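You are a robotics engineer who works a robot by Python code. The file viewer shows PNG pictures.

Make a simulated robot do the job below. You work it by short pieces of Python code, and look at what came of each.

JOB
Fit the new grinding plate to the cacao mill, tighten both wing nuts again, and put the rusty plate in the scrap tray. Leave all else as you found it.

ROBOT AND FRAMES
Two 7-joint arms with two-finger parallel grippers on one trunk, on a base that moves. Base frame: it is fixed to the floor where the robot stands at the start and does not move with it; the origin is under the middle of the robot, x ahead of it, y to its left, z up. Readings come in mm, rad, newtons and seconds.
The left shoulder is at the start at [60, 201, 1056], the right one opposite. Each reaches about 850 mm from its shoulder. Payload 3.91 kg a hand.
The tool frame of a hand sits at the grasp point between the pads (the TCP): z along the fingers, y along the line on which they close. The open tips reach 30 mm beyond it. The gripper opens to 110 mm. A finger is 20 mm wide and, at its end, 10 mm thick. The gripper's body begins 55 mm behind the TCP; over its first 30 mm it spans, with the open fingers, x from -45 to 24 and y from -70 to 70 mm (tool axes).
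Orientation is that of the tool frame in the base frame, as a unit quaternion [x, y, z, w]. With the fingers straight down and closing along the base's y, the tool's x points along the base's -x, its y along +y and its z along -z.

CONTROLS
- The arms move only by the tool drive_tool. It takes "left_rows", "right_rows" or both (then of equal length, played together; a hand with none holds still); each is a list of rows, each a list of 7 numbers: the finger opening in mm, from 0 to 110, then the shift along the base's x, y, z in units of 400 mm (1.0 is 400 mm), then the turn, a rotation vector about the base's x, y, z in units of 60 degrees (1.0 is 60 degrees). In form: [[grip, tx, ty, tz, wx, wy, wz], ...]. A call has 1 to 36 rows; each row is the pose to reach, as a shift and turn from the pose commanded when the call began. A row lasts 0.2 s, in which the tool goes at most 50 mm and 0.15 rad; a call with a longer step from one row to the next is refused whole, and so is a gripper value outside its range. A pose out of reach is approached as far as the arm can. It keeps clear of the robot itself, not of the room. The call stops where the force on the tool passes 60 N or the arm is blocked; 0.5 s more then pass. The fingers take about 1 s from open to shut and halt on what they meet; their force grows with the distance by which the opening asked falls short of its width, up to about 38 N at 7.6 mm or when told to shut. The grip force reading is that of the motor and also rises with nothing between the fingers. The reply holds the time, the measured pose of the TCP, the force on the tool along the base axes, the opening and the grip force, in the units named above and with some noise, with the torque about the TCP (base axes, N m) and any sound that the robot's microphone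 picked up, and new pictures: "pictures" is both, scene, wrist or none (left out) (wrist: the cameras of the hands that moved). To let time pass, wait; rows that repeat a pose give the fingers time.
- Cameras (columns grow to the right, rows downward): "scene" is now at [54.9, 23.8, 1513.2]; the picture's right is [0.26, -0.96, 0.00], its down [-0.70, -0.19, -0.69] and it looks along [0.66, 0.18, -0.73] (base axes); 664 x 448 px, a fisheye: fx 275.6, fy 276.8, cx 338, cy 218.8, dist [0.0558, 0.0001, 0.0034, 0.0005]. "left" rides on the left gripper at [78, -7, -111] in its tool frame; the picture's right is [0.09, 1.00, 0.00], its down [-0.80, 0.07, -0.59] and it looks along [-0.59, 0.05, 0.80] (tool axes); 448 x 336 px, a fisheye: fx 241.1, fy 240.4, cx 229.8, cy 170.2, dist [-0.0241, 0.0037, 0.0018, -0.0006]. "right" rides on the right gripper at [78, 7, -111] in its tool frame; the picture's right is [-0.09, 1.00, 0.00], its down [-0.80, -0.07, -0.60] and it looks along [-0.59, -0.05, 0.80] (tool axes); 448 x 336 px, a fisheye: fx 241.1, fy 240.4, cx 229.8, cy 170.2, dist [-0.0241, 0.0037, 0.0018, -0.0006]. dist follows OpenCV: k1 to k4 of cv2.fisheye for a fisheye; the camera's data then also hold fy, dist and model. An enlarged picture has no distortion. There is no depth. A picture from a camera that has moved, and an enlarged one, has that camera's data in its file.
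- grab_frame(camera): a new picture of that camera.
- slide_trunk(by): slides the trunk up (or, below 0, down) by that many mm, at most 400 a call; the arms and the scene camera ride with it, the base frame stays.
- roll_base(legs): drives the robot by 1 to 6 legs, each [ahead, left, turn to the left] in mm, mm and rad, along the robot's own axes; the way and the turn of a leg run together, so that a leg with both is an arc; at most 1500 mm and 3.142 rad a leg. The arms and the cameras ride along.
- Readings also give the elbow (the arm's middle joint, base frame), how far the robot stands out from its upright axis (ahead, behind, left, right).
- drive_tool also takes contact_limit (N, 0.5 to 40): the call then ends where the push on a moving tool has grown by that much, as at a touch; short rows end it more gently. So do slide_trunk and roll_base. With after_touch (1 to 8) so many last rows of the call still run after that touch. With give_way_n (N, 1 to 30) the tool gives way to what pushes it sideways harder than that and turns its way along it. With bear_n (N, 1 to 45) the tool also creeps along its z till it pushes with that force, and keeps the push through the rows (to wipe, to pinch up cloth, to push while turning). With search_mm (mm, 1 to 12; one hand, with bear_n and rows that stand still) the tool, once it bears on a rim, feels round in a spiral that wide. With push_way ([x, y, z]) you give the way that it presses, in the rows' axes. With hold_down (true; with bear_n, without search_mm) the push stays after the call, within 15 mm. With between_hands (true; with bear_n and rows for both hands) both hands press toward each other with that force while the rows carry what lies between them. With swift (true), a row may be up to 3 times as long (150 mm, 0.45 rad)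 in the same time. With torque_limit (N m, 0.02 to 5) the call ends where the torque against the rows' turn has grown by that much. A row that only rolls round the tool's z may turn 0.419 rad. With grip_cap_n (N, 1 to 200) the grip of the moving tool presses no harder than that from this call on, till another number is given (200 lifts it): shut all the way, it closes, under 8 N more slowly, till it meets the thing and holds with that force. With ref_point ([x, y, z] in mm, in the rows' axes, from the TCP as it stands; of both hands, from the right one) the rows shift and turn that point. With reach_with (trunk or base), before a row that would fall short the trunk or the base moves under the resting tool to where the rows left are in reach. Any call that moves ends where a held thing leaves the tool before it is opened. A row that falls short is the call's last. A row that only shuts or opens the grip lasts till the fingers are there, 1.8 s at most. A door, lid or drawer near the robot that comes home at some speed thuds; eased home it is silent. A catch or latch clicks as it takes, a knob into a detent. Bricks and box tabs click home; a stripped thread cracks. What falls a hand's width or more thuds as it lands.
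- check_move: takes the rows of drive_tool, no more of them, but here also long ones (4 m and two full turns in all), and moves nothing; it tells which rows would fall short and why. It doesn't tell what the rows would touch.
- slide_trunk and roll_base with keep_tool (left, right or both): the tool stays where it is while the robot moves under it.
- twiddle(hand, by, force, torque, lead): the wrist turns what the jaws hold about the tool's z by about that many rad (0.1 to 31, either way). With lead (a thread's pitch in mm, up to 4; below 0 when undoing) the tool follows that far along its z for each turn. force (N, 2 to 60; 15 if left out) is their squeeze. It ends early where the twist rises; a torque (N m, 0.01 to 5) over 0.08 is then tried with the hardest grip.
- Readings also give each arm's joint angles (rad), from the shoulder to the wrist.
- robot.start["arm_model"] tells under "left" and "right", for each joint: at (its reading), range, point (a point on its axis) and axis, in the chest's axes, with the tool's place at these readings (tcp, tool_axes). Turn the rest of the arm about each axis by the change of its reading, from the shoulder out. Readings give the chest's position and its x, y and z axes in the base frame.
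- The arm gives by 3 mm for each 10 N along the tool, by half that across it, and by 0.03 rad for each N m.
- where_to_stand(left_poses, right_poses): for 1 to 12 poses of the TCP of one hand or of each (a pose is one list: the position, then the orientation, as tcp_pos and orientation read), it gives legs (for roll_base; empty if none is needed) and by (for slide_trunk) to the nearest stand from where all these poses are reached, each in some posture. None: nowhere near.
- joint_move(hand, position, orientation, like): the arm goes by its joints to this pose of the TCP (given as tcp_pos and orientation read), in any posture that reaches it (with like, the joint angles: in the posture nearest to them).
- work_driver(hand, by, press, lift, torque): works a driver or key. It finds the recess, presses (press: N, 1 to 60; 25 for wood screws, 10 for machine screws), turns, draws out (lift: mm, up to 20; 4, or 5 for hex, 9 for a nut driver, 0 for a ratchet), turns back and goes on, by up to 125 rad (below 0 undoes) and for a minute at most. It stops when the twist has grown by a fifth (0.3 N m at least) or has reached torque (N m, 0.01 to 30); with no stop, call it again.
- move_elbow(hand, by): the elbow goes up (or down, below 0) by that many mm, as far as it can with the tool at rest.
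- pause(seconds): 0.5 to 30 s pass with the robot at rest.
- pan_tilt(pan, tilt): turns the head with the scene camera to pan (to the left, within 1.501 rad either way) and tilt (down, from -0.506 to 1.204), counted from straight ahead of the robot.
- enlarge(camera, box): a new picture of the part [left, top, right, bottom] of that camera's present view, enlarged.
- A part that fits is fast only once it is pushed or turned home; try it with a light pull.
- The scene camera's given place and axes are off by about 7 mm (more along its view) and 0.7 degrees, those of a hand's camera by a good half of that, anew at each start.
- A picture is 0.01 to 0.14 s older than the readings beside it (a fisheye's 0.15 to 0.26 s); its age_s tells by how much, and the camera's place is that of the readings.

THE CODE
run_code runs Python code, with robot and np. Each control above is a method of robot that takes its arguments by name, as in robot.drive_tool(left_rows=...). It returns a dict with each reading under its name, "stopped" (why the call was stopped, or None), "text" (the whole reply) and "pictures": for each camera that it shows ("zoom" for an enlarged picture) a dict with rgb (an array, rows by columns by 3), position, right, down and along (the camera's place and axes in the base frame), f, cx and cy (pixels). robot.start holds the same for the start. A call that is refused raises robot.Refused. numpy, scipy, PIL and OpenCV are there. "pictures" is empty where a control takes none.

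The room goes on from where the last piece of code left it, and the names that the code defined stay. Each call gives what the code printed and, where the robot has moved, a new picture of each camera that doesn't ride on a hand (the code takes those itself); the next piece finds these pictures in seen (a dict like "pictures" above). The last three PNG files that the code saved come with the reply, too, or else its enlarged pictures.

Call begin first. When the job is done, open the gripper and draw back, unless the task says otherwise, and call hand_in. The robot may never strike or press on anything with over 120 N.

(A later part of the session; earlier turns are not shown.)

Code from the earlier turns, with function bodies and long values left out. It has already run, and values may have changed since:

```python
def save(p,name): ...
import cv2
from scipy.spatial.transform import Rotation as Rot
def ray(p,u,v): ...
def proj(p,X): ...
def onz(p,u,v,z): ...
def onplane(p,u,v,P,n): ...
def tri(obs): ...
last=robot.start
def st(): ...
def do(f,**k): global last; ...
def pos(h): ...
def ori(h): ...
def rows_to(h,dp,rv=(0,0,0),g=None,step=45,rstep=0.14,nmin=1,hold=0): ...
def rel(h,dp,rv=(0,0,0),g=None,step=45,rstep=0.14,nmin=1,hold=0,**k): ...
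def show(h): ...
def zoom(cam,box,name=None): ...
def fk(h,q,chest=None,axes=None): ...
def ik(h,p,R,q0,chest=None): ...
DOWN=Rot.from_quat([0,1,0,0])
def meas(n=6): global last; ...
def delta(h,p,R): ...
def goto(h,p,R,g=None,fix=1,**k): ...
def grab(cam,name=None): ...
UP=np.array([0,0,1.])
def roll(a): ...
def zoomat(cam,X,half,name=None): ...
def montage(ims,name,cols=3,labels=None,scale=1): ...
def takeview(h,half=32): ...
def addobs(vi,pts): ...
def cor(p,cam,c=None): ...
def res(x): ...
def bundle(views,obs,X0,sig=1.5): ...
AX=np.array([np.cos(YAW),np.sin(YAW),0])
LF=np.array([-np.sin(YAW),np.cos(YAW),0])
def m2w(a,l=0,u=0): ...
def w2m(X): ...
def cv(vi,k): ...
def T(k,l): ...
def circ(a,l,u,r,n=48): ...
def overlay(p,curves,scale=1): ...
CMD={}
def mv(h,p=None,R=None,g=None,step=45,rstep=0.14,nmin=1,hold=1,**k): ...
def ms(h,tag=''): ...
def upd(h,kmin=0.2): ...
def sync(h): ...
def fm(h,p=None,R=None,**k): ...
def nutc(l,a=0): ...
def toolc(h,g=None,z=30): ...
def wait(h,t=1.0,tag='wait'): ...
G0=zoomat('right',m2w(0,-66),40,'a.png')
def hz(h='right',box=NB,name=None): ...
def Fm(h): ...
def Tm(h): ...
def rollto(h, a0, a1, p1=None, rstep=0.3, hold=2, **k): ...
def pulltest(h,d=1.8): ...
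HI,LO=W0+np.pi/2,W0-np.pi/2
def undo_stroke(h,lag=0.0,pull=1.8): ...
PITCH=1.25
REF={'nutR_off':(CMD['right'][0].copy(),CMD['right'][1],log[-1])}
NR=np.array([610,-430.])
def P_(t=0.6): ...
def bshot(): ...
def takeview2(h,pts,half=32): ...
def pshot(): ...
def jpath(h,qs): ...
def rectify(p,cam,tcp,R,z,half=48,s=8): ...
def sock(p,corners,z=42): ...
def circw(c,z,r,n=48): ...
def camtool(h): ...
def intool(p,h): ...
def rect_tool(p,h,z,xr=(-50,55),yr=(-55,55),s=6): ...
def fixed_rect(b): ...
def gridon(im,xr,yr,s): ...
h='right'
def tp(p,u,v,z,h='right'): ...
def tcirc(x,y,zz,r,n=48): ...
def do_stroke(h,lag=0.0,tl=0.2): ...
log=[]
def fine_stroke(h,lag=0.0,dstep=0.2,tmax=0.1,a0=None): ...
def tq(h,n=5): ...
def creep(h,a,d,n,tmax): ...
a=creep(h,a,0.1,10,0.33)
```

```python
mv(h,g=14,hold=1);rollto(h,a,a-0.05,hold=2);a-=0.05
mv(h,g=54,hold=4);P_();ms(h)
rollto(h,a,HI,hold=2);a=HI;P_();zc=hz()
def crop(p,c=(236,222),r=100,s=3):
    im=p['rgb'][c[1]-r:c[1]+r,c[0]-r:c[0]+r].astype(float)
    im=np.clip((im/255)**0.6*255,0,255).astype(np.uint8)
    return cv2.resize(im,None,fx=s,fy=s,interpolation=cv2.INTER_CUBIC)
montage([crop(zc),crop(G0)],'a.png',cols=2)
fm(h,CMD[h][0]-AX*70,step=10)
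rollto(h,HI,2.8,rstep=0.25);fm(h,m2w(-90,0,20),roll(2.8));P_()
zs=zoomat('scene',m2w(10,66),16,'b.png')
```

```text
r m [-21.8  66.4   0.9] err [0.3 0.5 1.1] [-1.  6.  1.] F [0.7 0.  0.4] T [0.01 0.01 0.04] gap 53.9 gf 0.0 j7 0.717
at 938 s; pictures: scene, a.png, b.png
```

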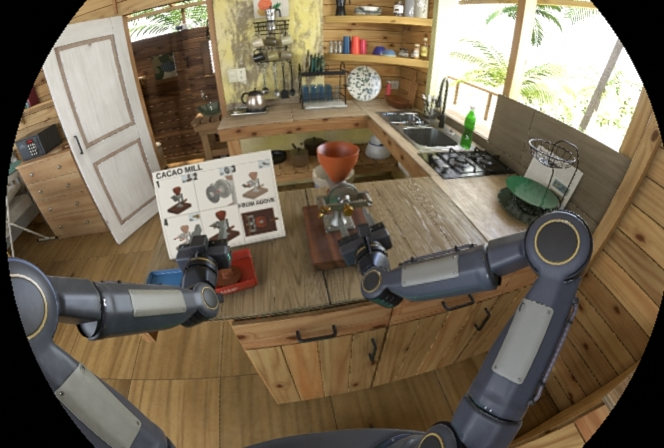

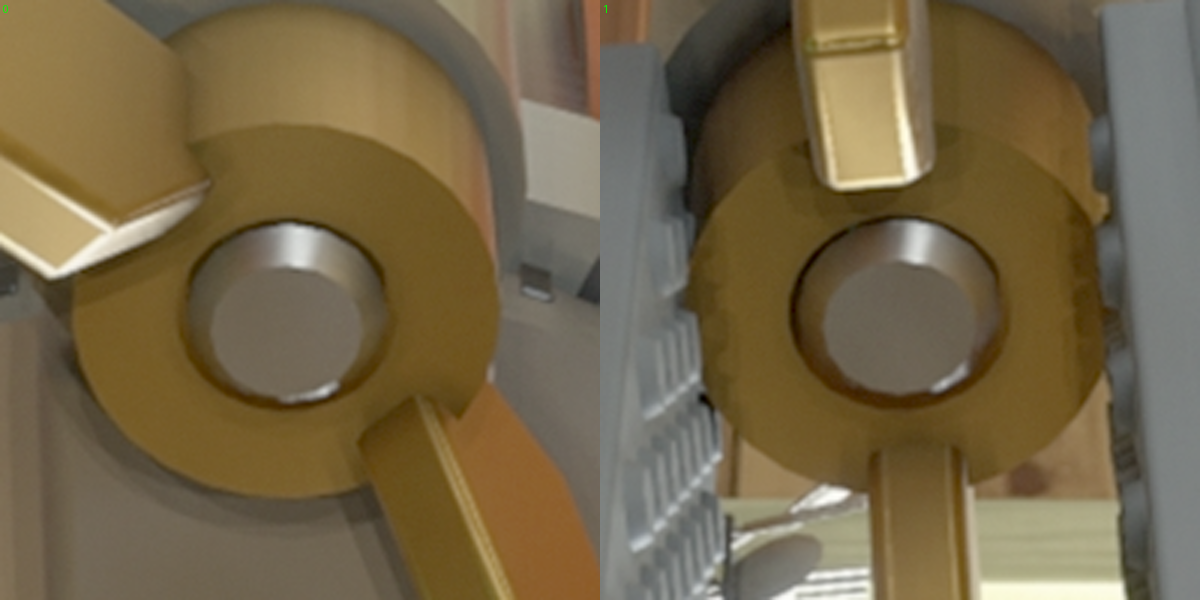

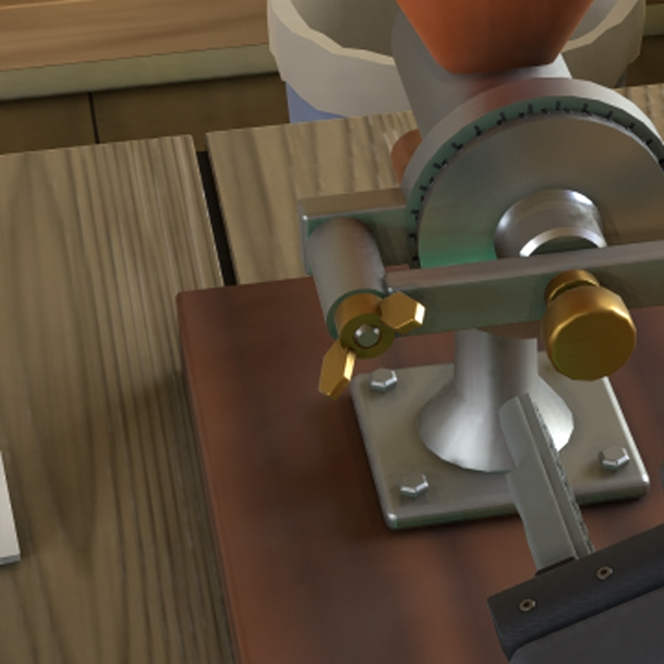

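```python
rollto(h,2.8,0,rstep=0.25);upd(h)
fm(h,m2w(-110,-110,0),roll(0),g=34,step=30);show(h)
fm(h,np.r_[NR,1030],DOWN,rstep=0.1,hold=2);show(h)
fm(h,np.r_[NR,985],DOWN,step=30)
fm(h,np.r_[NR,960],DOWN,step=15);P_();show(h);za=hz()
fm(h,np.r_[NR,940],DOWN,step=5,contact_limit=3)
r=fm(h,np.r_[NR,930.5],DOWN,step=1.0,contact_limit=2.5);P_(1.0);show(h)
z=hz();montage([z,REF['nutR_open']],'a.png',cols=2,scale=1.5)
```

```text
right pos [ 636.3 -441.5 1084.7] q [-0.029, 0.707, 0.028, 0.706] F [0.4, -0.1, 0.2] T [-0.02, 0.02, 0.0] gap 33.7 gf 0.0 j [-0.028, 0.435, -0.202, 2.129, -0.278, -0.997, -0.115] elb [261.0, -503.8, 1347.0]
right pos [ 608.5 -430.  1030.4] q [0.002, 1.0, 0.0, 0.0] F [-0.4, 0.1, 0.3] T [0.02, 0.01, 0.0] gap 33.7 gf 0.1 j [-0.552, 0.742, -0.852, 1.292, 0.197, 1.26, -0.187] elb [312.8, -374.3, 1333.3]
right pos [ 610.3 -430.6  961. ] q [0.002, 1.0, 0.0, 0.0] F [-0.2, -0.1, -0.3] T [0.0, -0.02, 0.02] gap 33.7 gf 0.0 j [-0.489, 0.819, -0.799, 1.384, 0.232, 1.082, -0.213] elb [337.0, -372.4, 1312.9]
right pos [ 609.8 -430.2  930.3] q [0.001, 1.0, 0.0, 0.0] F [-0.1, -0.5, 1.0] T [0.01, -0.03, -0.02] gap 33.7 gf 0.1 j [-0.457, 0.859, -0.771, 1.417, 0.248, 1.005, -0.225] elb [350.7, -370.1, 1301.8]
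at 953 s; pictures: scene, a.png
```

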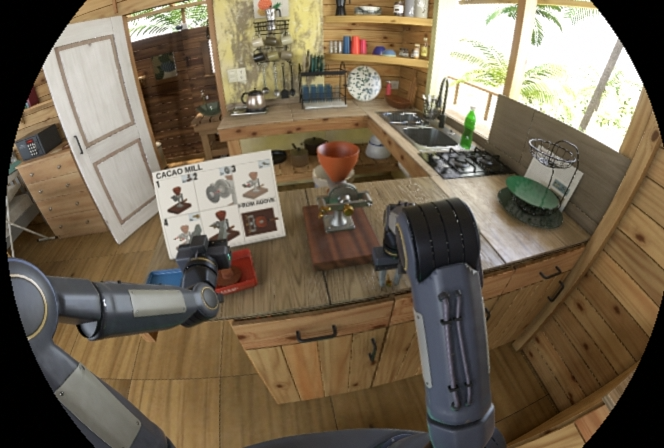

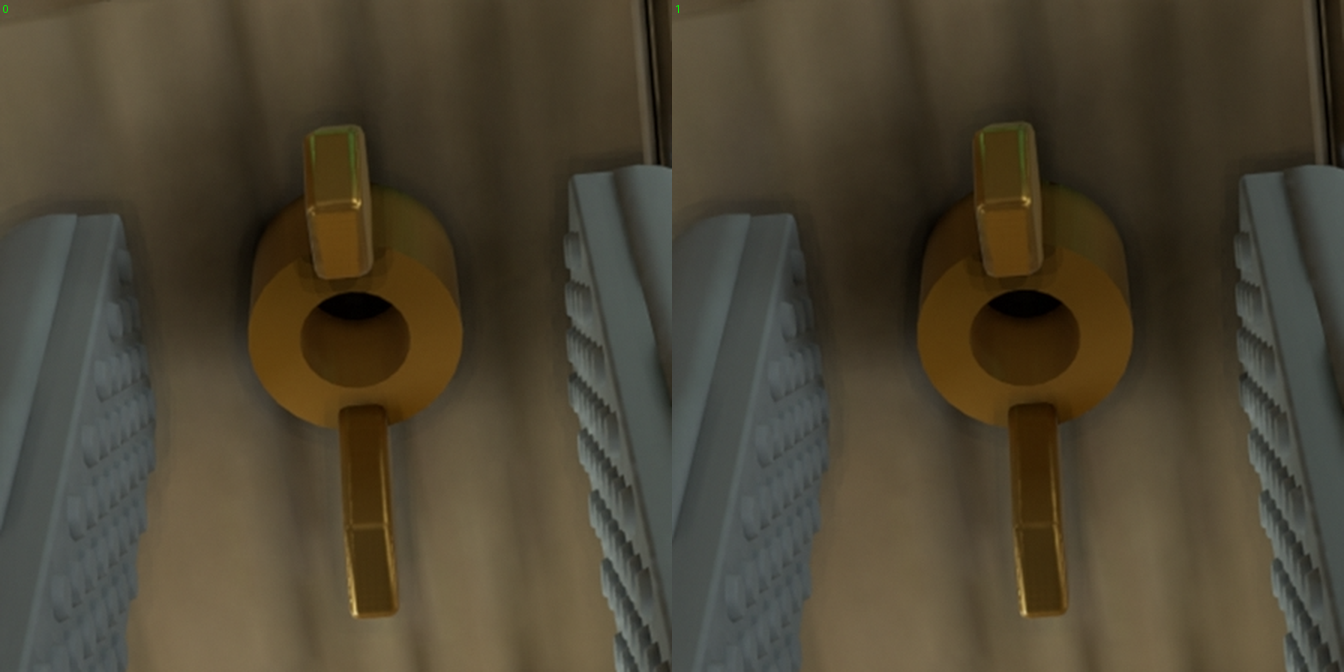

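```python
mv(h,g=24,hold=2);mv(h,g=0,hold=4);P_();show(h)
fm(h,CMD[h][0]+UP*20,step=5);fm(h,np.r_[NR,1030],DOWN);P_();show(h);zc=hz()
assert 14<last['right_finger_gap']<17
fm(h,m2w(-110,-100,0),roll(0),rstep=0.1,hold=2);show(h)
fm(h,m2w(-90,-66,0),roll(0));show(h)
rollto(h,0,LO,rstep=0.25);upd(h);ms(h)
pR=REF['nutR_off'][0]
fm(h,pR-AX*45,roll(LO),step=15);ms(h)
fm(h,pR-AX*32,roll(LO),step=10);ms(h)
fm(h,pR-AX*20,roll(LO),step=4);P_(1.0);ms(h);show(h)
z=hz()
n_=tp(z,236,225,23.5)
cs=[(tcirc(n_[0],n_[1],23.5,8.4),'red'),(tcirc(n_[0],n_[1],23.5,4.3),'red'),(tcirc(n_[0],n_[1],61.8,4),'cyan')]
montage([overlay(intool(z,h),cs,1.5),overlay(intool(REF['nutR_inhand'],h),cs,1.5)],'a.png',cols=2)
```

```text
right pos [ 609.8 -429.3  929.7] q [0.001, 1.0, 0.0, -0.001] F [-0.1, 0.1, 0.4] T [-0.04, -0.01, 0.02] gap 15.7 gf 38.3 j [-0.457, 0.86, -0.771, 1.414, 0.248, 1.009, -0.223] elb [349.1, -368.3, 1301.5]
right pos [ 610.7 -430.3 1029.6] q [0.001, 1.0, 0.0, -0.001] F [-0.6, -0.2, -0.2] T [0.03, 0.02, 0.02] gap 15.7 gf 38.0 j [-0.543, 0.742, -0.838, 1.285, 0.188, 1.262, -0.18] elb [313.6, -377.0, 1330.9]
right pos [ 634.1 -433.3 1085.1] q [-0.026, 0.707, 0.027, 0.706] F [0.4, 0.5, 0.1] T [0.01, 0.01, 0.0] gap 15.7 gf 38.0 j [-0.044, 0.436, -0.182, 2.143, -0.23, -1.002, -0.15] elb [262.4, -498.9, 1348.7]
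right pos [ 650.3 -397.4 1083.7] q [-0.027, 0.708, 0.027, 0.705] F [0.3, 1.3, 0.7] T [-0.01, 0.02, -0.01] gap 15.7 gf 38.1 j [-0.124, 0.501, -0.15, 2.094, -0.096, -1.0, -0.227] elb [279.7, -484.7, 1342.3]
 r m [-91.5 -65.9  -1.4] err [-1.   0.1 -0.9] [-1.  1.  1.] F [-0.2  0.  -0.4] T [ 0.01 -0.02  0.04] gap 15.7 gf 37.6 j7 -1.632
 r m [-74.5 -64.7  -1.6] err [ 0.8  1.1 -1.3] [-1.  3.  0.] F [-0.4  0.3 -0.4] T [ 0.01 -0.02  0.01] gap 15.7 gf 37.6 j7 -1.618
 r m [-62.2 -65.2   0.7] err [0.3 0.7 0.6] [-1.  2. -1.] F [ 0.4  0.3 -0.1] T [-0.01  0.03  0.02] gap 15.7 gf 37.6 j7 -1.607
 r m [-49.4 -65.6  -0.2] err [ 0.9  0.4 -0.1] [-1.  1. -1.] F [-0.8  0.1 -0.6] T [ 0.    0.01 -0.04] gap 15.7 gf 38.0 j7 -1.599
right pos [ 692.  -393.2 1085.1] q [0.543, -0.454, 0.504, -0.495] F [-0.8, 0.0, -0.6] T [0.0, 0.01, -0.04] gap 15.7 gf 38.0 j [-0.464, 0.654, -0.592, 1.948, -0.127, -0.956, -1.599] elb [304.6, -405.0, 1341.5]
at 970 s; pictures: scene, a.png
```

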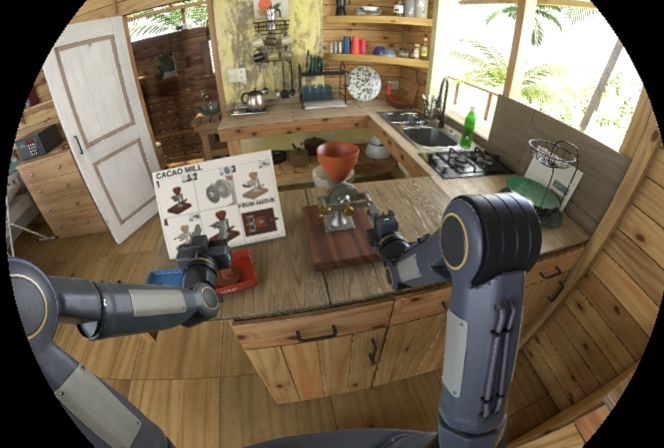

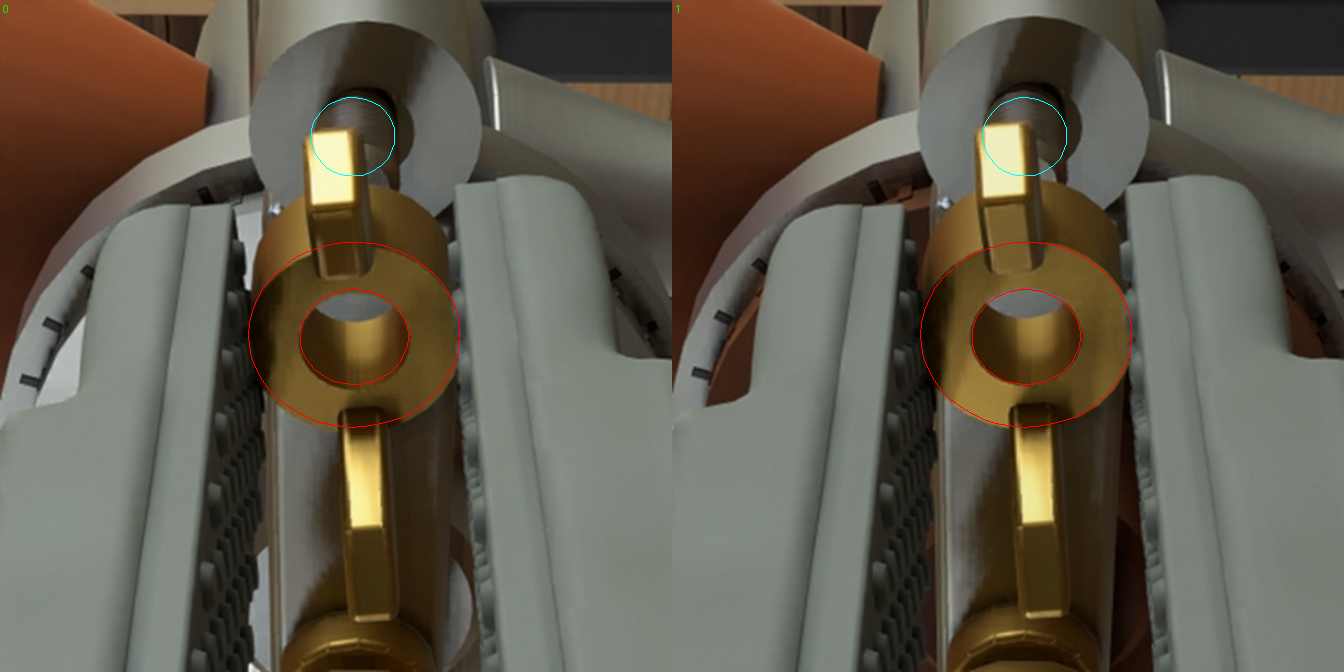

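```python
mv(h,CMD[h][0]+CMD[h][1].apply([0.3,0.5,0])+AX*13,step=2,contact_limit=3);P_();ms(h);za=hz()
keep=[CMD[h][0].copy(),CMD[h][1]]
r=mv(h,CMD[h][0]+AX*12,step=0.5,contact_limit=3);P_();ms(h);zb=hz()
montage([za,zb,REF['nutR_off'][2]],'a.png',cols=3)
```

```text
r m [-36.7 -66.2  -0.1] err [0.6 0.1 0.5] [ 1.  3. -1.] F [ 0.2  0.4 -0.5] T [ 0.    0.02 -0.02] gap 15.7 gf 38.0 j7 -1.587
STOPPED: stopped in row 19 (right hand): the force on the tool changed by as much as was asked; the commanded pose now lies on the row's line, as far along as the tool got
 r m [-28.8 -66.1  -0. ] err [0. 0. 0.] [0. 0. 0.] F [ 0.9  0.2 -2.1] T [-0.02  0.06  0.  ] gap 15.7 gf 37.9 j7 -1.581
at 977 s; pictures: scene, a.png
```

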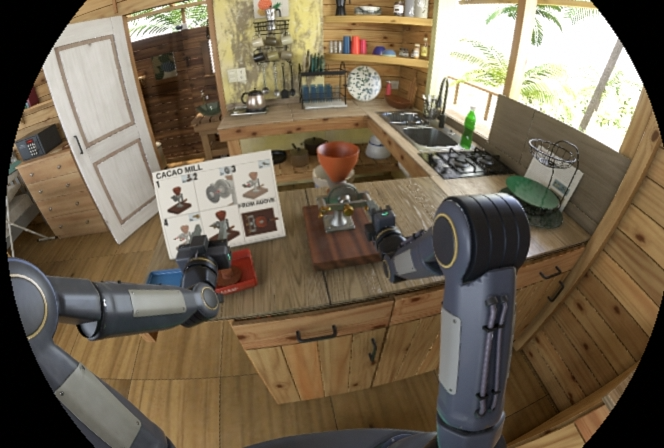

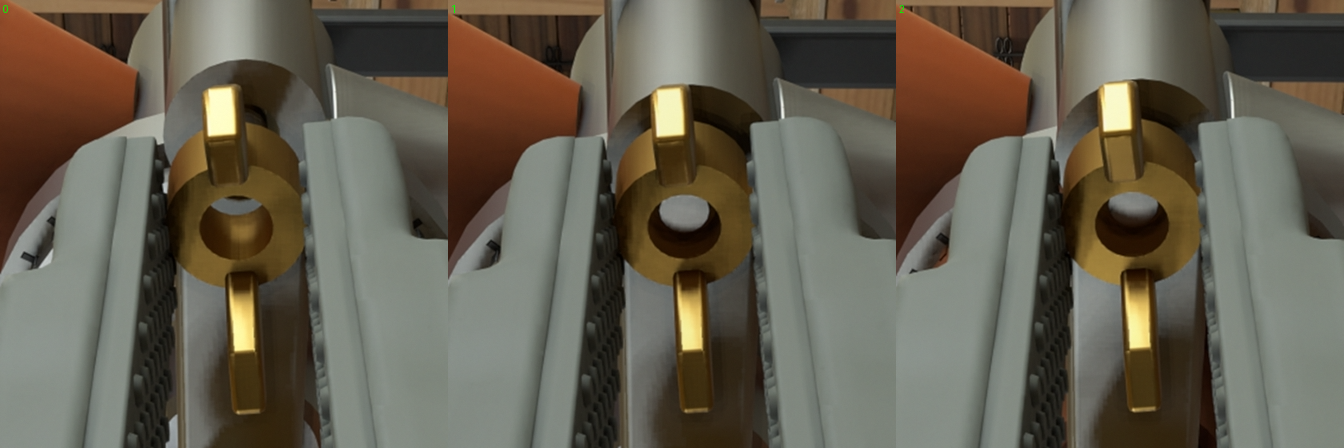

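```python
m=w2m(keep[0]);CMD[h]=[m2w(w2m(pos(h))[0],m[1],m[2]),keep[1]]
mv(h,CMD[h][0]+AX*1.3-UP*0.2,hold=2);P_();ms(h)
a=LO
for i in range(4):
    r=rollto(h,a,a+np.pi/4,CMD[h][0]+AX*PITCH/8,rstep=0.15,hold=3,torque_limit=0.25);a+=np.pi/4;ms(h,f'{a:.2f}')
    assert not r['stopped']
p0,f0,f1=pulltest(h,3.0);ms(h);log=[hz()];turns=1
assert f1>3
mv(h,p0-AX*0.7,hold=2);P_();ms(h)
for i in range(5):
    s_=do_stroke(h,0.015);turns+=1;print(turns,s_)
    if s_!='ok':break
montage(log[-6:],'a.png',cols=3)
```

```text
r m [-28.8 -66.1  -0. ] err [-1.3  0.2  0.8] [ 1.  3. -1.] F [-4.   0.2 -1.5] T [0.01 0.03 0.01] gap 15.7 gf 37.9 j7 -1.581
-0.88 r m [-28.6 -66.   -0.3] err [-1.2  0.3  0.5] [-3. -0. -5.] F [-3.4 -0.2 -1.7] T [-0.01 -0.04 -0.03] gap 15.7 gf 37.8 j7 -0.984
-0.10 r m [-28.5 -65.8  -0.5] err [-1.3  0.5  0.3] [-4. -2. -4.] F [-3.1  0.9 -0.7] T [-0.04  0.05  0.  ] gap 15.7 gf 37.6 j7 -0.353
0.69 r m [-28.3 -65.7  -0.4] err [-1.2  0.6  0.4] [-9.  1.  1.] F [-4.3  2.3 -0.1] T [-0.02  0.07  0.02] gap 15.7 gf 37.6 j7 0.279
1.47 r m [-26.4 -66.5  -0.5] err [ 0.5 -0.2  0.3] [-0. -0. -0.] F [-5.2  2.5 -0.7] T [-0.01 -0.01  0.12] gap 15.7 gf 38.1 j7 0.897
   pull: F -4.8 -> 3.2  a -26.4 -> -26.4
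 r m [-26.4 -66.5  -0.5] err [ 3.5 -0.2  0.3] [3. 1. 1.] F [ 3.2  2.8 -1.4] T [-0.01 -0.04  0.1 ] gap 15.7 gf 38.2 j7 0.899
 r m [-26.4 -66.5  -0.5] err [ 1.2 -0.2  0.3] [3. 1. 1.] F [-2.3  2.1 -0.2] T [ 0.02 -0.01  0.07] gap 15.7 gf 38.5 j7 0.899
grip r m [-27.2 -68.1  -0.5] err [ 0.4 -1.8  0.3] [-3. -1.  6.] F [ 0.6 -0.1  0.6] T [-0.04  0.   -0.03] gap 15.7 gf 37.9 j7 -1.588
turned r m [-26.5 -64.2  -1.4] err [ 0.4  2.1 -0.6] [1. 1. 6.] F [-2.8  2.5 -0.1] T [-0.05  0.06  0.03] gap 15.7 gf 38.1 j7 0.902
2 ok
grip r m [-25.1 -66.4  -0.9] err [ 1.8 -0.1 -0.1] [-3. -1.  2.] F [ 2.2 -2.2  1. ] T [ 0.03 -0.04 -0.02] gap 16.0 gf 37.8 j7 -1.587
turned r m [-25.8 -64.9   0.6] err [0.5 1.4 1.4] [ 4.  6. -1.] F [3.3 4.3 0.2] T [-0.03  0.01  0.15] gap 16.0 gf 37.9 j7 0.901
3 ok
grip r m [-25.7 -67.8   0.2] err [ 0.6 -1.5  1. ] [-3. -4.  3.] F [-0.9 -1.3  2.6] T [-0.03 -0.09 -0.01] gap 15.7 gf 38.1 j7 -1.58
turned r m [-25.  -65.   -0.4] err [0.7 1.2 0.4] [3. 3. 2.] F [ 1.2  4.2 -0.3] T [-0.05  0.05  0.19] gap 15.7 gf 38.1 j7 0.899
4 ok
grip r m [-26.5 -66.7  -0.2] err [-0.7 -0.4  0.6] [-4. -4.  3.] F [-0.3  0.   0.9] T [-0.   -0.03  0.  ] gap 15.7 gf 38.1 j7 -1.581
turned r m [-25.4 -65.7  -0.1] err [-0.3  0.6  0.7] [3. 1. 5.] F [ 0.5  2.8 -0.2] T [ 0.07 -0.1   0.04] gap 15.7 gf 37.8 j7 0.904
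5 ok
grip r m [-24.6 -67.1   0.1] err [ 0.5 -0.8  0.9] [-2.  2. -3.] F [-0.2 -0.1  1. ] T [0.   0.05 0.01] gap 15.4 gf 37.5 j7 -1.581
turned r m [-23.3 -65.4   0.9] err [1.1 0.9 1.7] [1. 3. 0.] F [0.7 2.1 0.2] T [-0.02  0.12  0.08] gap 15.4 gf 37.7 j7 0.899
6 ok
at 1046 s; pictures: scene, a.png
```

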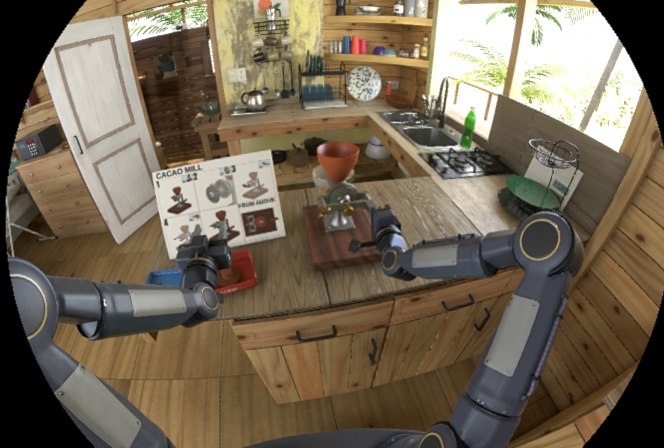

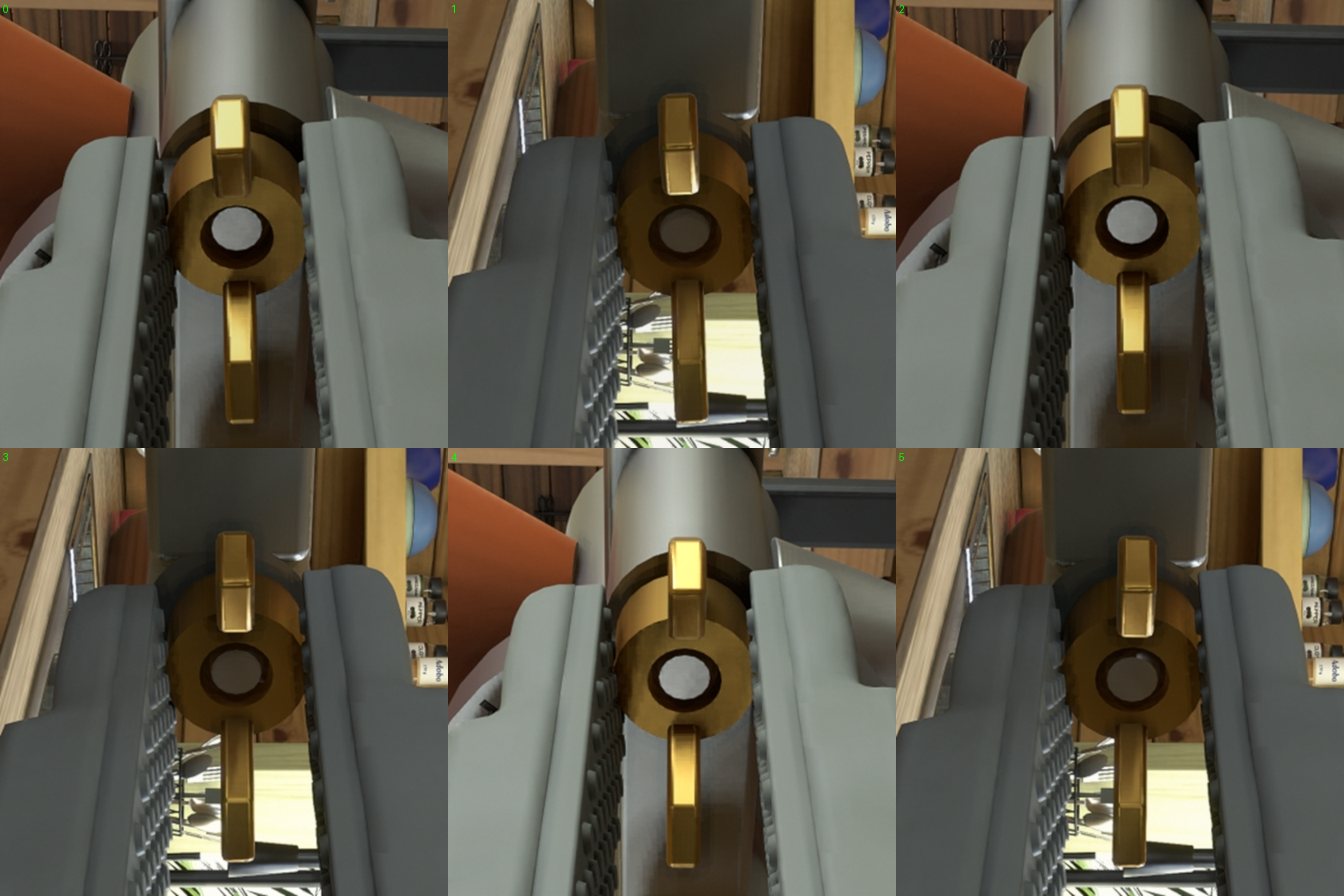

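```python
mv(h,CMD[h][0]+LF*0.25-AX*0.3,hold=1)
for lag in(-0.12,0.0):
    s_=do_stroke(h,lag,tl=0.15);turns+=1;print(turns,s_)
    if s_!='ok':break
if s_=='ok':
    mv(h,g=54,hold=3)
    rollto(h,HI,LO,rstep=0.35,hold=2)
    mv(h,g=24,hold=1); mv(h,g=0,hold=4);P_(); ms(h,'grip');log.append(hz(h))
    a=creep(h,LO,0.15,21,0.2)
    log.append(hz(h))
montage(log[-6:],'a.png',cols=3)
```

```text
grip r m [-24.1 -64.5  -0.1] err [0.7 1.5 0.7] [-1. -4.  5.] F [0.  0.  0.5] T [-0.02  0.05  0.03] gap 15.9 gf 37.9 j7 -1.473
turned r m [-23.  -66.5  -1.1] err [ 1.1 -0.5 -0.3] [ 1.  0. -5.] F [-0.6 -2.7  0.3] T [ 0.    0.02 -0.04] gap 15.9 gf 38.1 j7 0.894
7 ok
grip r m [-24.1 -66.6  -0.5] err [ 0.  -0.6  0.3] [-3.  1. -3.] F [-0.6 -1.1 -0.5] T [ 0.02  0.01 -0.02] gap 15.8 gf 38.3 j7 -1.569
turned r m [-23.2 -65.7  -0.8] err [ 0.4  0.3 -0. ] [1. 5. 2.] F [0.5 3.5 0.5] T [-0.08  0.11  0.05] gap 15.8 gf 38.0 j7 0.899
8 ok
grip r m [-22.5 -67.2  -1.6] err [ 1.  -1.1 -0.8] [-8. -1.  4.] F [-0.3  0.6  0.7] T [-0.01  0.01  0.02] gap 15.7 gf 37.7 j7 -1.564
-1.52 [-0.64 -1.03  0.08 -0.06  0.02 -0.03] 15.7 []
-1.37 [ 0.39  3.3  -0.08  0.04  0.07  0.03] 15.3 []
-1.22 [0.38 1.85 0.25 0.06 0.04 0.04] 15.0 []
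-1.07 [ 2.43 -0.95 -0.57 -0.07  0.11 -0.02] 14.9 []
-0.92 [-0.71 -2.2   0.43 -0.05  0.02 -0.04] 14.9 []
-0.77 [-0.23 -0.61 -0.32 -0.07  0.05  0.01] 14.9 []
-0.62 [-0.66  0.25  0.38 -0.07  0.1  -0.11] 15.0 []
-0.47 [ 2.35 -0.14 -3.35 -0.09  0.2  -0.01] 15.0 []
-0.32 [ 2.54 -1.19  0.2  -0.09  0.09 -0.  ] 14.8 []
-0.17 [ 0.04  2.66 -0.1  -0.11  0.12  0.03] 14.9 []
-0.02 [-1.08  0.26 -0.42 -0.14  0.06  0.02] 14.9 []
0.13 [ 0.27  2.74 -0.2  -0.14  0.15  0.  ] 14.9 []
0.28 [ 0.57  2.96  0.08 -0.16  0.14  0.01] 15.0 []
0.43 [-0.62  0.03  0.3  -0.16  0.18 -0.03] 15.2 []
0.58 [-0.47  0.14 -0.25 -0.18  0.19 -0.02] 15.2 []
0.73 [-0.16  0.51  0.32 -0.22  0.2  -0.02] 15.0 []
at 1135 s; pictures: scene, a.png
```

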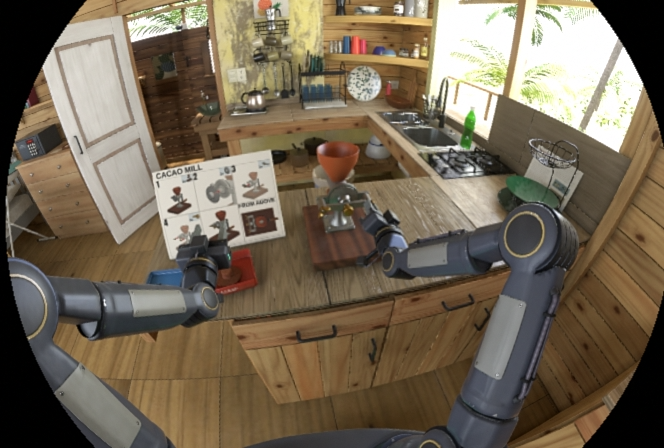

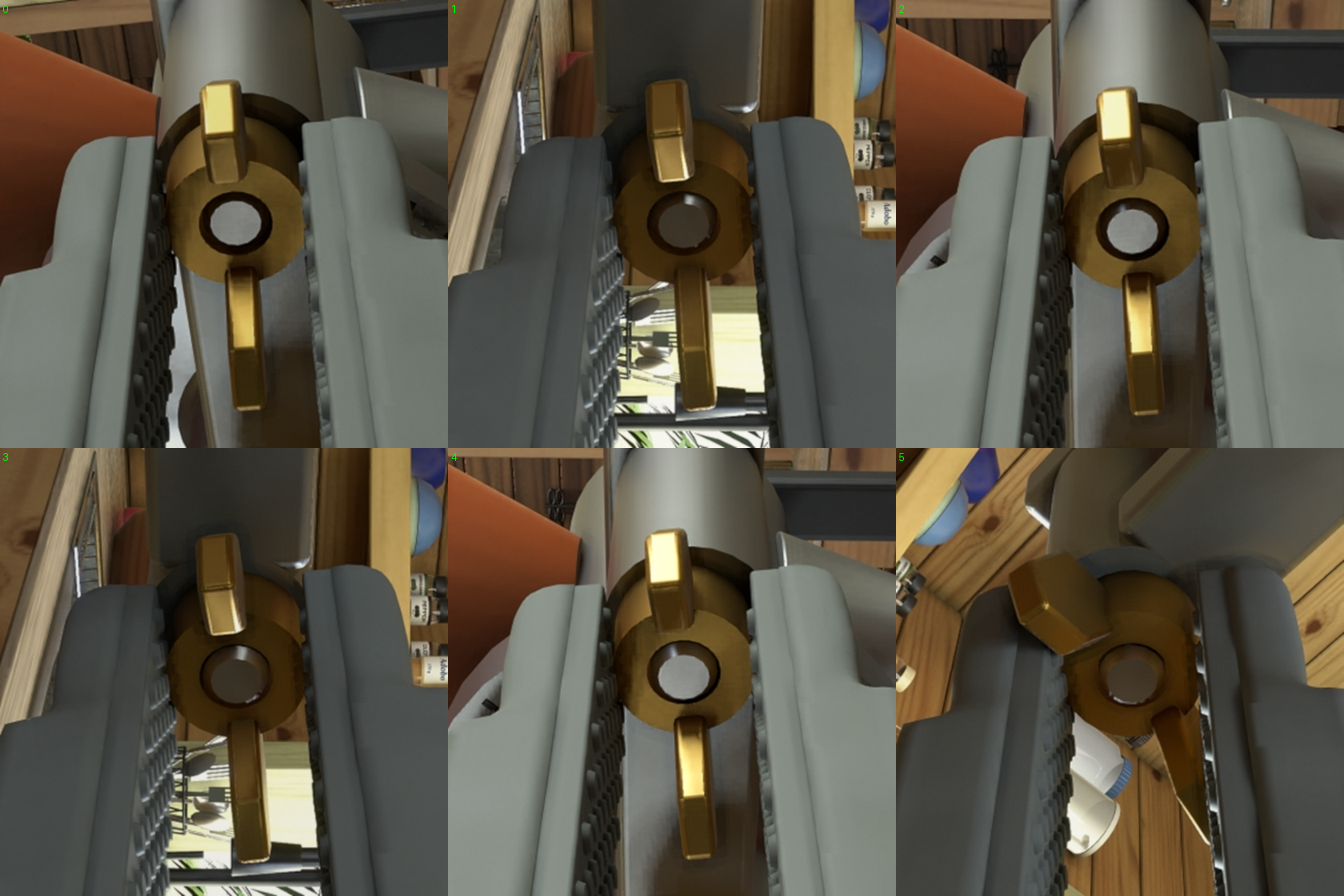

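```python
a=creep(h,a,0.1,8,0.33)
mv(h,g=14,hold=1);rollto(h,a,a-0.05,hold=2);a-=0.05
mv(h,g=54,hold=4);P_();ms(h)
rollto(h,a,HI,hold=2);a=HI;P_();zc2=hz()
montage([crop(zc2),crop(G0)],'a.png',cols=2)
fm(h,CMD[h][0]-AX*70,step=10);ms(h)
fm(h,m2w(-110,-130,20),roll(1.0));P_()
zs=zoomat('scene',m2w(10,0),32,'b.png')
```

```text
0.83 [ 0.34  2.88  0.15 -0.22  0.17 -0.02] 15.2 []
0.93 [ 0.38  2.23  0.   -0.26  0.23 -0.02] 15.2 []
1.03 [-0.24 -0.78  2.92 -0.22  0.06 -0.01] 15.2 []
1.13 [-2.91  0.96  0.25 -0.27  0.05 -0.01] 15.3 []
1.23 [ 0.65  2.46  0.2  -0.28  0.04  0.01] 15.3 []
1.33 [ 3.04  1.91  0.4  -0.33  0.01 -0.02] 15.5 []
 r m [-22.5 -65.8  -0.2] err [0.5 0.2 0.6] [ 3.  6. -2.] F [-0.1  0.  -0.3] T [-0.03 -0.01 -0.03] gap 53.5 gf 0.1 j7 0.75
 r m [-92.4 -66.5  -0.9] err [ 0.2 -0.2 -0.1] [-0.  1. -2.] F [0.2 0.5 1.1] T [ 0.01  0.01 -0.03] gap 53.5 gf 0.1 j7 0.939
at 1165 s; pictures: scene, a.png, b.png
```

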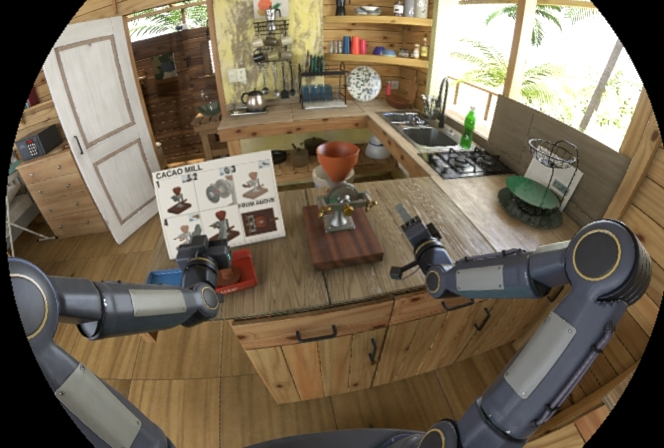

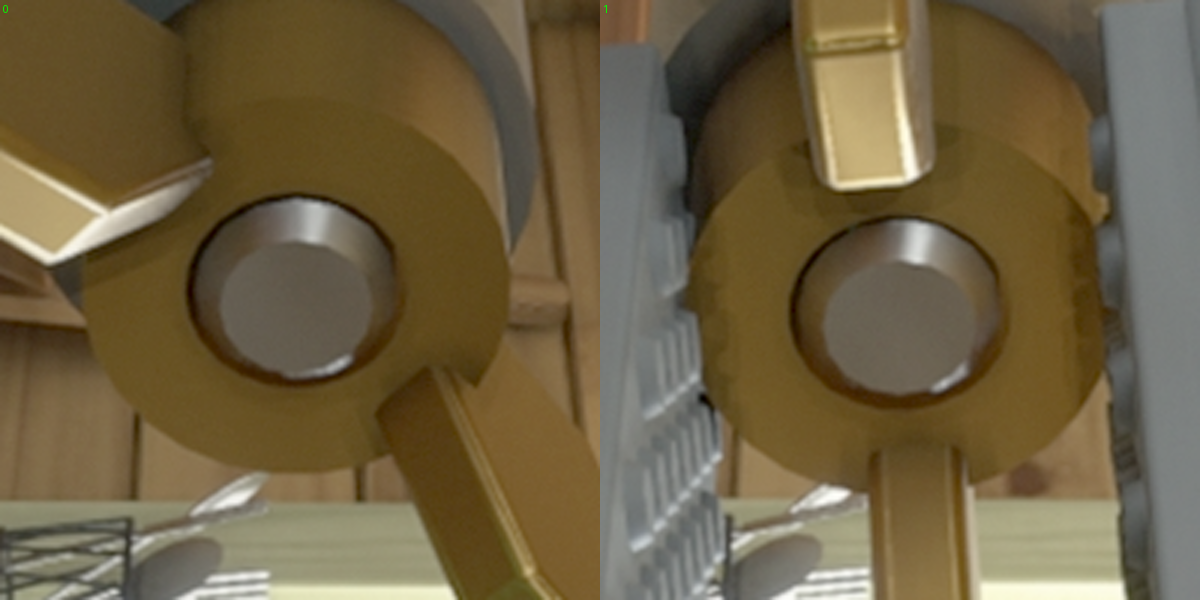

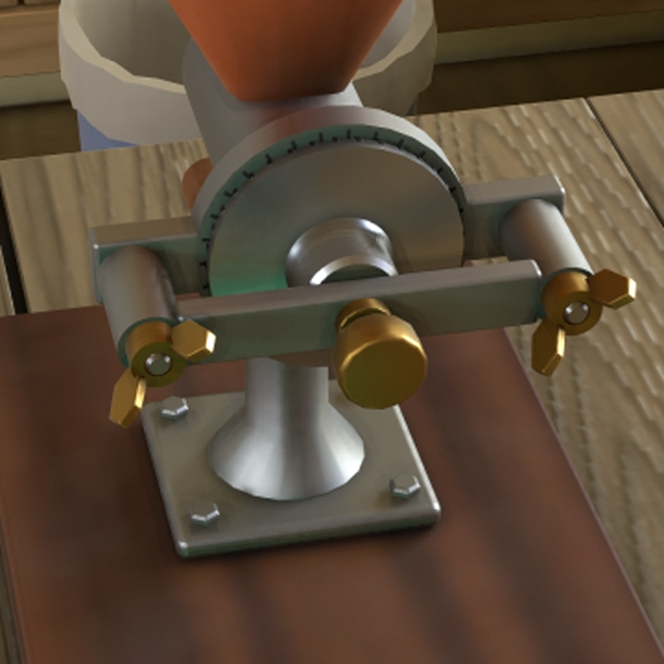

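```python
def wing_angle(zimg,up,lo,zt=13):
    a_=tp(zimg,*up,zt);b_=tp(zimg,*lo,zt);d=a_-b_;return np.arctan2(d[1],d[0])
aw=HI-0.79   # hand roll square to the wings
fm(h,m2w(-80,-66,0),roll(aw));fm(h,m2w(-55,-66,0),roll(aw),step=15)
fm(h,m2w(-23.3,-66,-0.2),roll(aw),step=3,contact_limit=4);P_();ms(h)
z1=hz()
rollto(h,aw,aw-0.39,hold=2);a=aw-0.39
mv(h,g=24,hold=1); mv(h,g=0,hold=4);P_(); ms(h,'grip');z2=hz()
print(tq(h).round(2))
ims=[z1,z2]
for i in range(8):
    r=rollto(h,a,a-0.04,rstep=0.02,hold=2);a-=0.04
    print(f'{a:.2f}',tq(h,4).round(2),last[h+'_finger_gap'])
    if i%2: ims.append(hz())
montage(ims,'a.png',cols=3)
```

```text
r m [-23.3 -66.   -0.4] err [-0.  -0.  -0.2] [-2. -1.  2.] F [-0.  -0.5 -0.3] T [-0.   -0.01 -0.03] gap 53.5 gf 0.1 j7 0.236
grip r m [-22.3 -66.9  -1. ] err [ 1.  -0.9 -0.8] [ 4.  4. -3.] F [-0.3 -2.3  0.5] T [ 0.08  0.04 -0.09] gap 15.1 gf 38.0 j7 -0.07
[-0.44 -1.93  0.28  0.07  0.05 -0.06]
0.25 [-1.02  0.76 -5.18  0.11  0.2  -0.07] 15.1
0.21 [ 2.35 -0.42 -1.65  0.16  0.18 -0.02] 14.9
0.17 [ 2.2  -0.45 -4.5   0.19  0.23 -0.03] 15.2
0.13 [ 2.49 -0.25 -5.4   0.2   0.2  -0.02] 15.5
0.09 [ 2.46 -0.63 -2.02  0.18  0.12 -0.01] 15.0
0.05 [ 2.52 -1.33 -0.38  0.18  0.15  0.  ] 15.1
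0.01 [ 2.26 -0.89  0.15  0.17  0.03 -0.  ] 15.1
-0.03 [-1.2  -0.25  0.07  0.19  0.06 -0.08] 15.1
at 1201 s; pictures: scene, a.png
```

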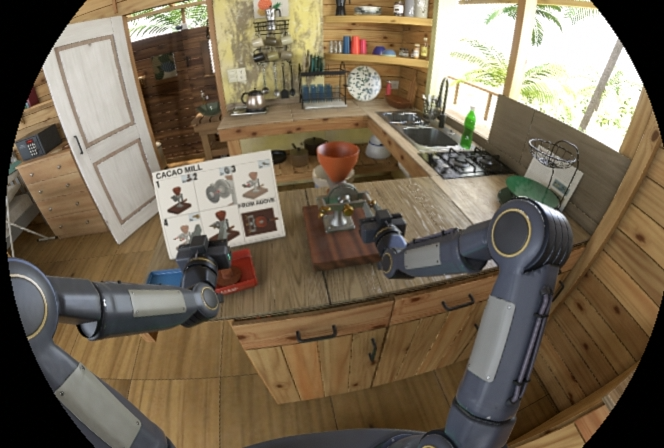

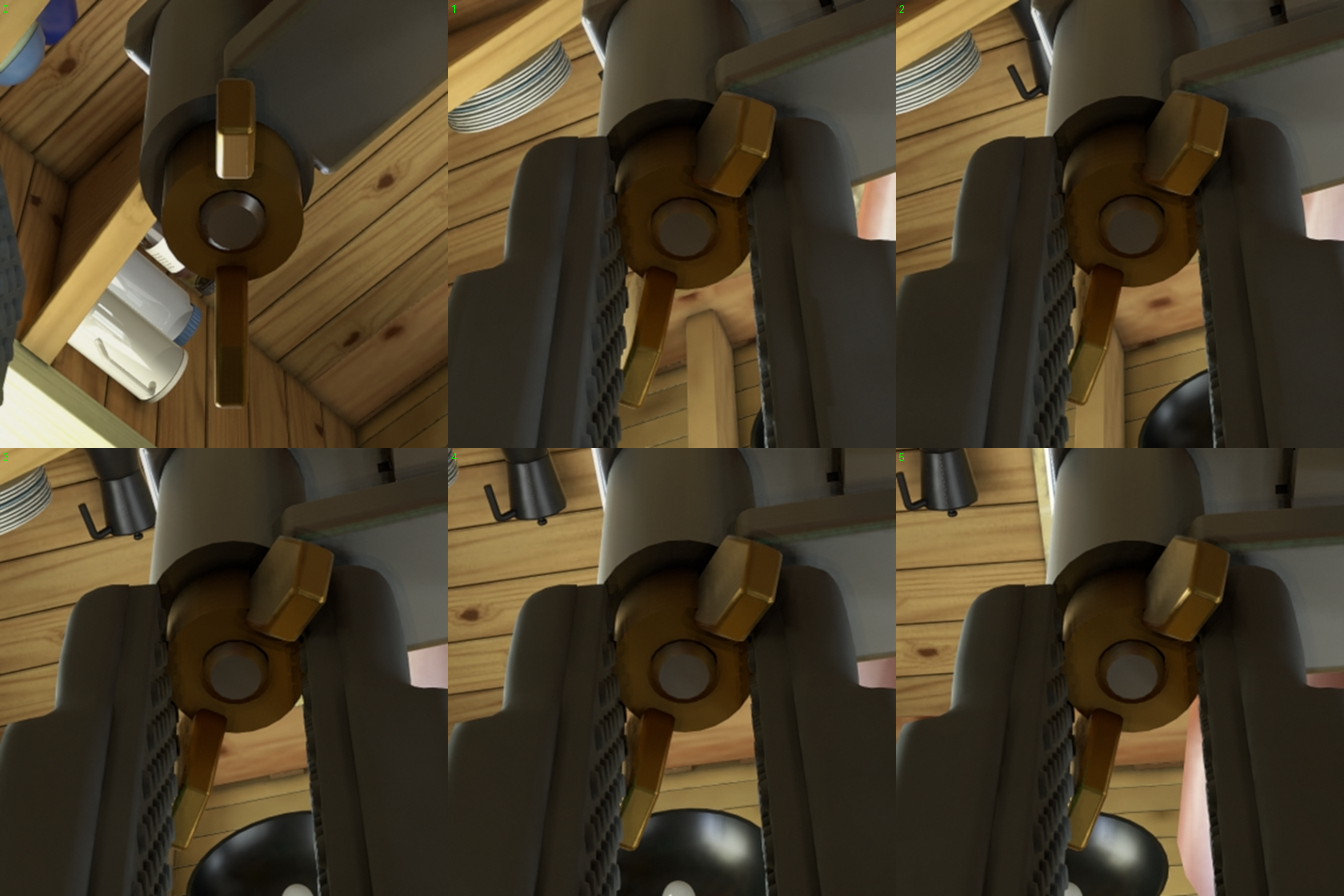

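```python
rollto(h,a,a+0.04,hold=2);a+=0.04
mv(h,g=54,hold=4);P_()
rollto(h,a,0.9,hold=2);a=0.9
mv(h,g=24,hold=1); mv(h,g=0,hold=4);P_(); ms(h,'grip');z2=hz()
a=creep(h,a,0.07,10,0.335)
z3=hz()
mv(h,g=14,hold=1);rollto(h,a,a-0.04,hold=2);a-=0.04
mv(h,g=54,hold=4);P_();ms(h)
rollto(h,a,HI,hold=2);a=HI;P_();z4=hz()
montage([z2,z3,z4,zc2],'a.png',cols=2)
```

```text
grip r m [-23.4 -66.1  -0.2] err [-0.1 -0.1 -0. ] [4. 4. 4.] F [ 1.3 -1.4  0.4] T [0.02 0.08 0.03] gap 14.4 gf 38.1 j7 0.415
0.97 [ 2.4  -1.35  0.2  -0.18  0.08 -0.02] 14.5 []
1.04 [ 2.31  0.06 -0.12 -0.19  0.07 -0.03] 15.3 []
1.11 [ 2.78 -0.73 -0.1  -0.25  0.03 -0.02] 15.3 []
1.18 [ 2.36 -0.62 -0.15 -0.29  0.04 -0.04] 15.3 []
1.25 [ 2.98 -1.    0.45 -0.34  0.06 -0.  ] 15.3 []
 r m [-23.4 -65.7  -0.3] err [-0.2  0.3 -0.1] [ 3.  2. -7.] F [-0.2  0.9  0.2] T [ 0.02 -0.    0.  ] gap 53.8 gf 0.1 j7 0.634
at 1229 s; pictures: scene, a.png
```

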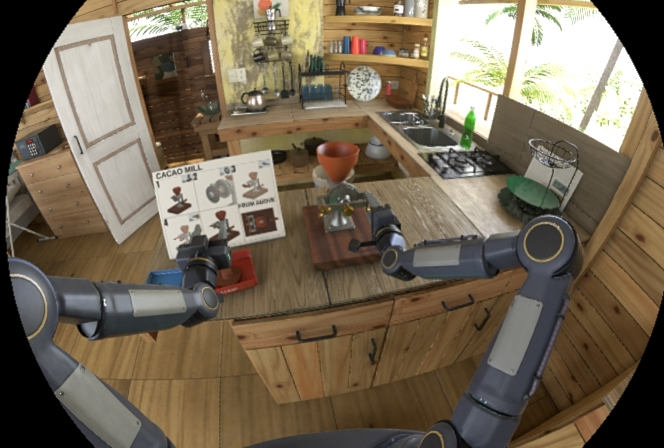

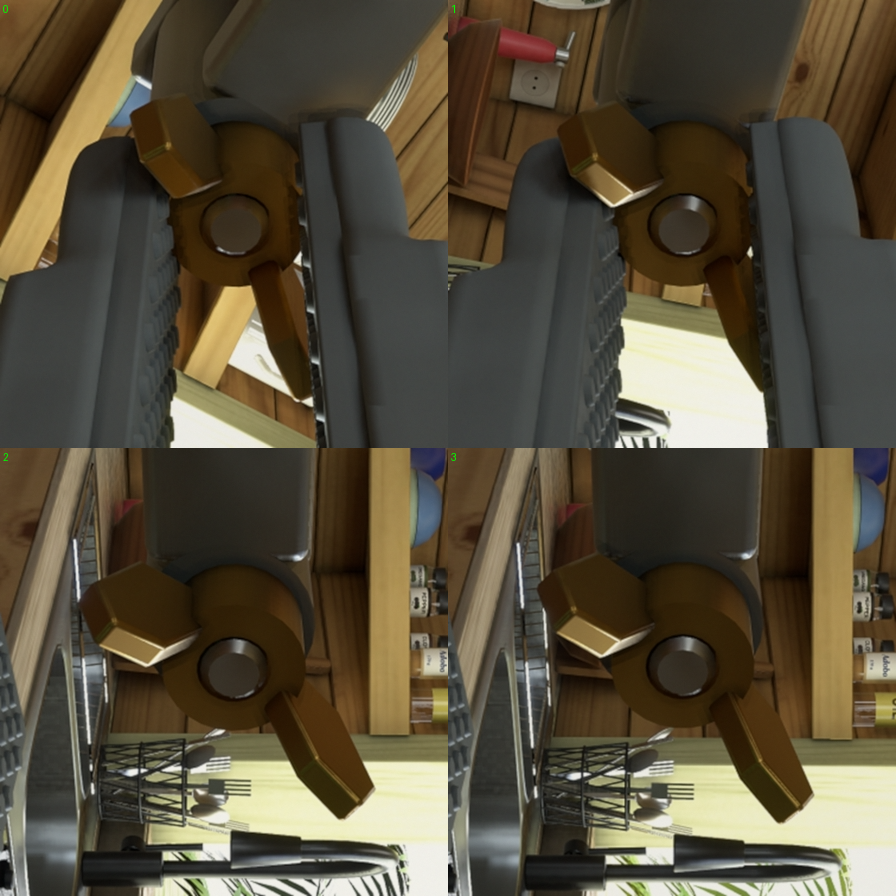

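```python
fm(h,CMD[h][0]-AX*70,step=10);ms(h)
fm(h,m2w(-100,-100,10),roll(0),g=110);
fm(h,[640,-420,1130],Rot.from_rotvec([0,0,0.6])*roll(0),rstep=0.12);P_();show(h)
side=zoomat(h,m2w(20,-20),80)
fm(h,[560,-540,1130],roll(0),rstep=0.12);show(h)
fm('left',[600,60,1190],roll(0),g=110);show('left')
P_(2.0)
f1=zoomat('scene',m2w(10,0),32)
r=do(robot.pan_tilt,pan=0.1,tilt=0.7);P_()
f2=zoomat('scene',[690,120,915],80)
montage([side,f1],'a.png',cols=2);save(f2,'b.png')
```

```text
r m [-94.3 -65.5  -0. ] err [-0.9  0.4  0.2] [ 2.  3. -4.] F [ 0.5  0.4 -0.3] T [-0.01  0.    0.  ] gap 53.8 gf 0.0 j7 0.883
right pos [ 640.6 -421.  1130.5] q [-0.234, 0.667, 0.235, 0.667] F [0.2, 0.4, 0.5] T [-0.06, 0.0, 0.03] gap 109.9 gf 0.0 j [0.473, 0.398, 0.213, 1.841, -1.388, -0.881, 0.616] elb [237.7, -562.0, 1329.9]
right pos [ 559.4 -539.6 1128.9] q [-0.028, 0.708, 0.031, 0.705] F [-0.8, 0.5, 0.6] T [-0.02, -0.01, 0.0] gap 109.9 gf 0.2 j [0.571, 0.106, 0.099, 2.222, -0.75, -0.869, 0.164] elb [152.2, -534.6, 1364.2]
left pos [ 600.9   60.1 1187.9] q [-0.029, 0.708, 0.028, 0.705] F [-0.1, 0.3, -0.4] T [0.01, 0.0, 0.01] gap 109.9 gf 0.0 j [-0.145, 0.099, -0.133, 2.154, 0.134, -0.709, -0.438] elb [153.5, 112.0, 1377.7]
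at 1243 s; pictures: scene, a.png, b.png
```

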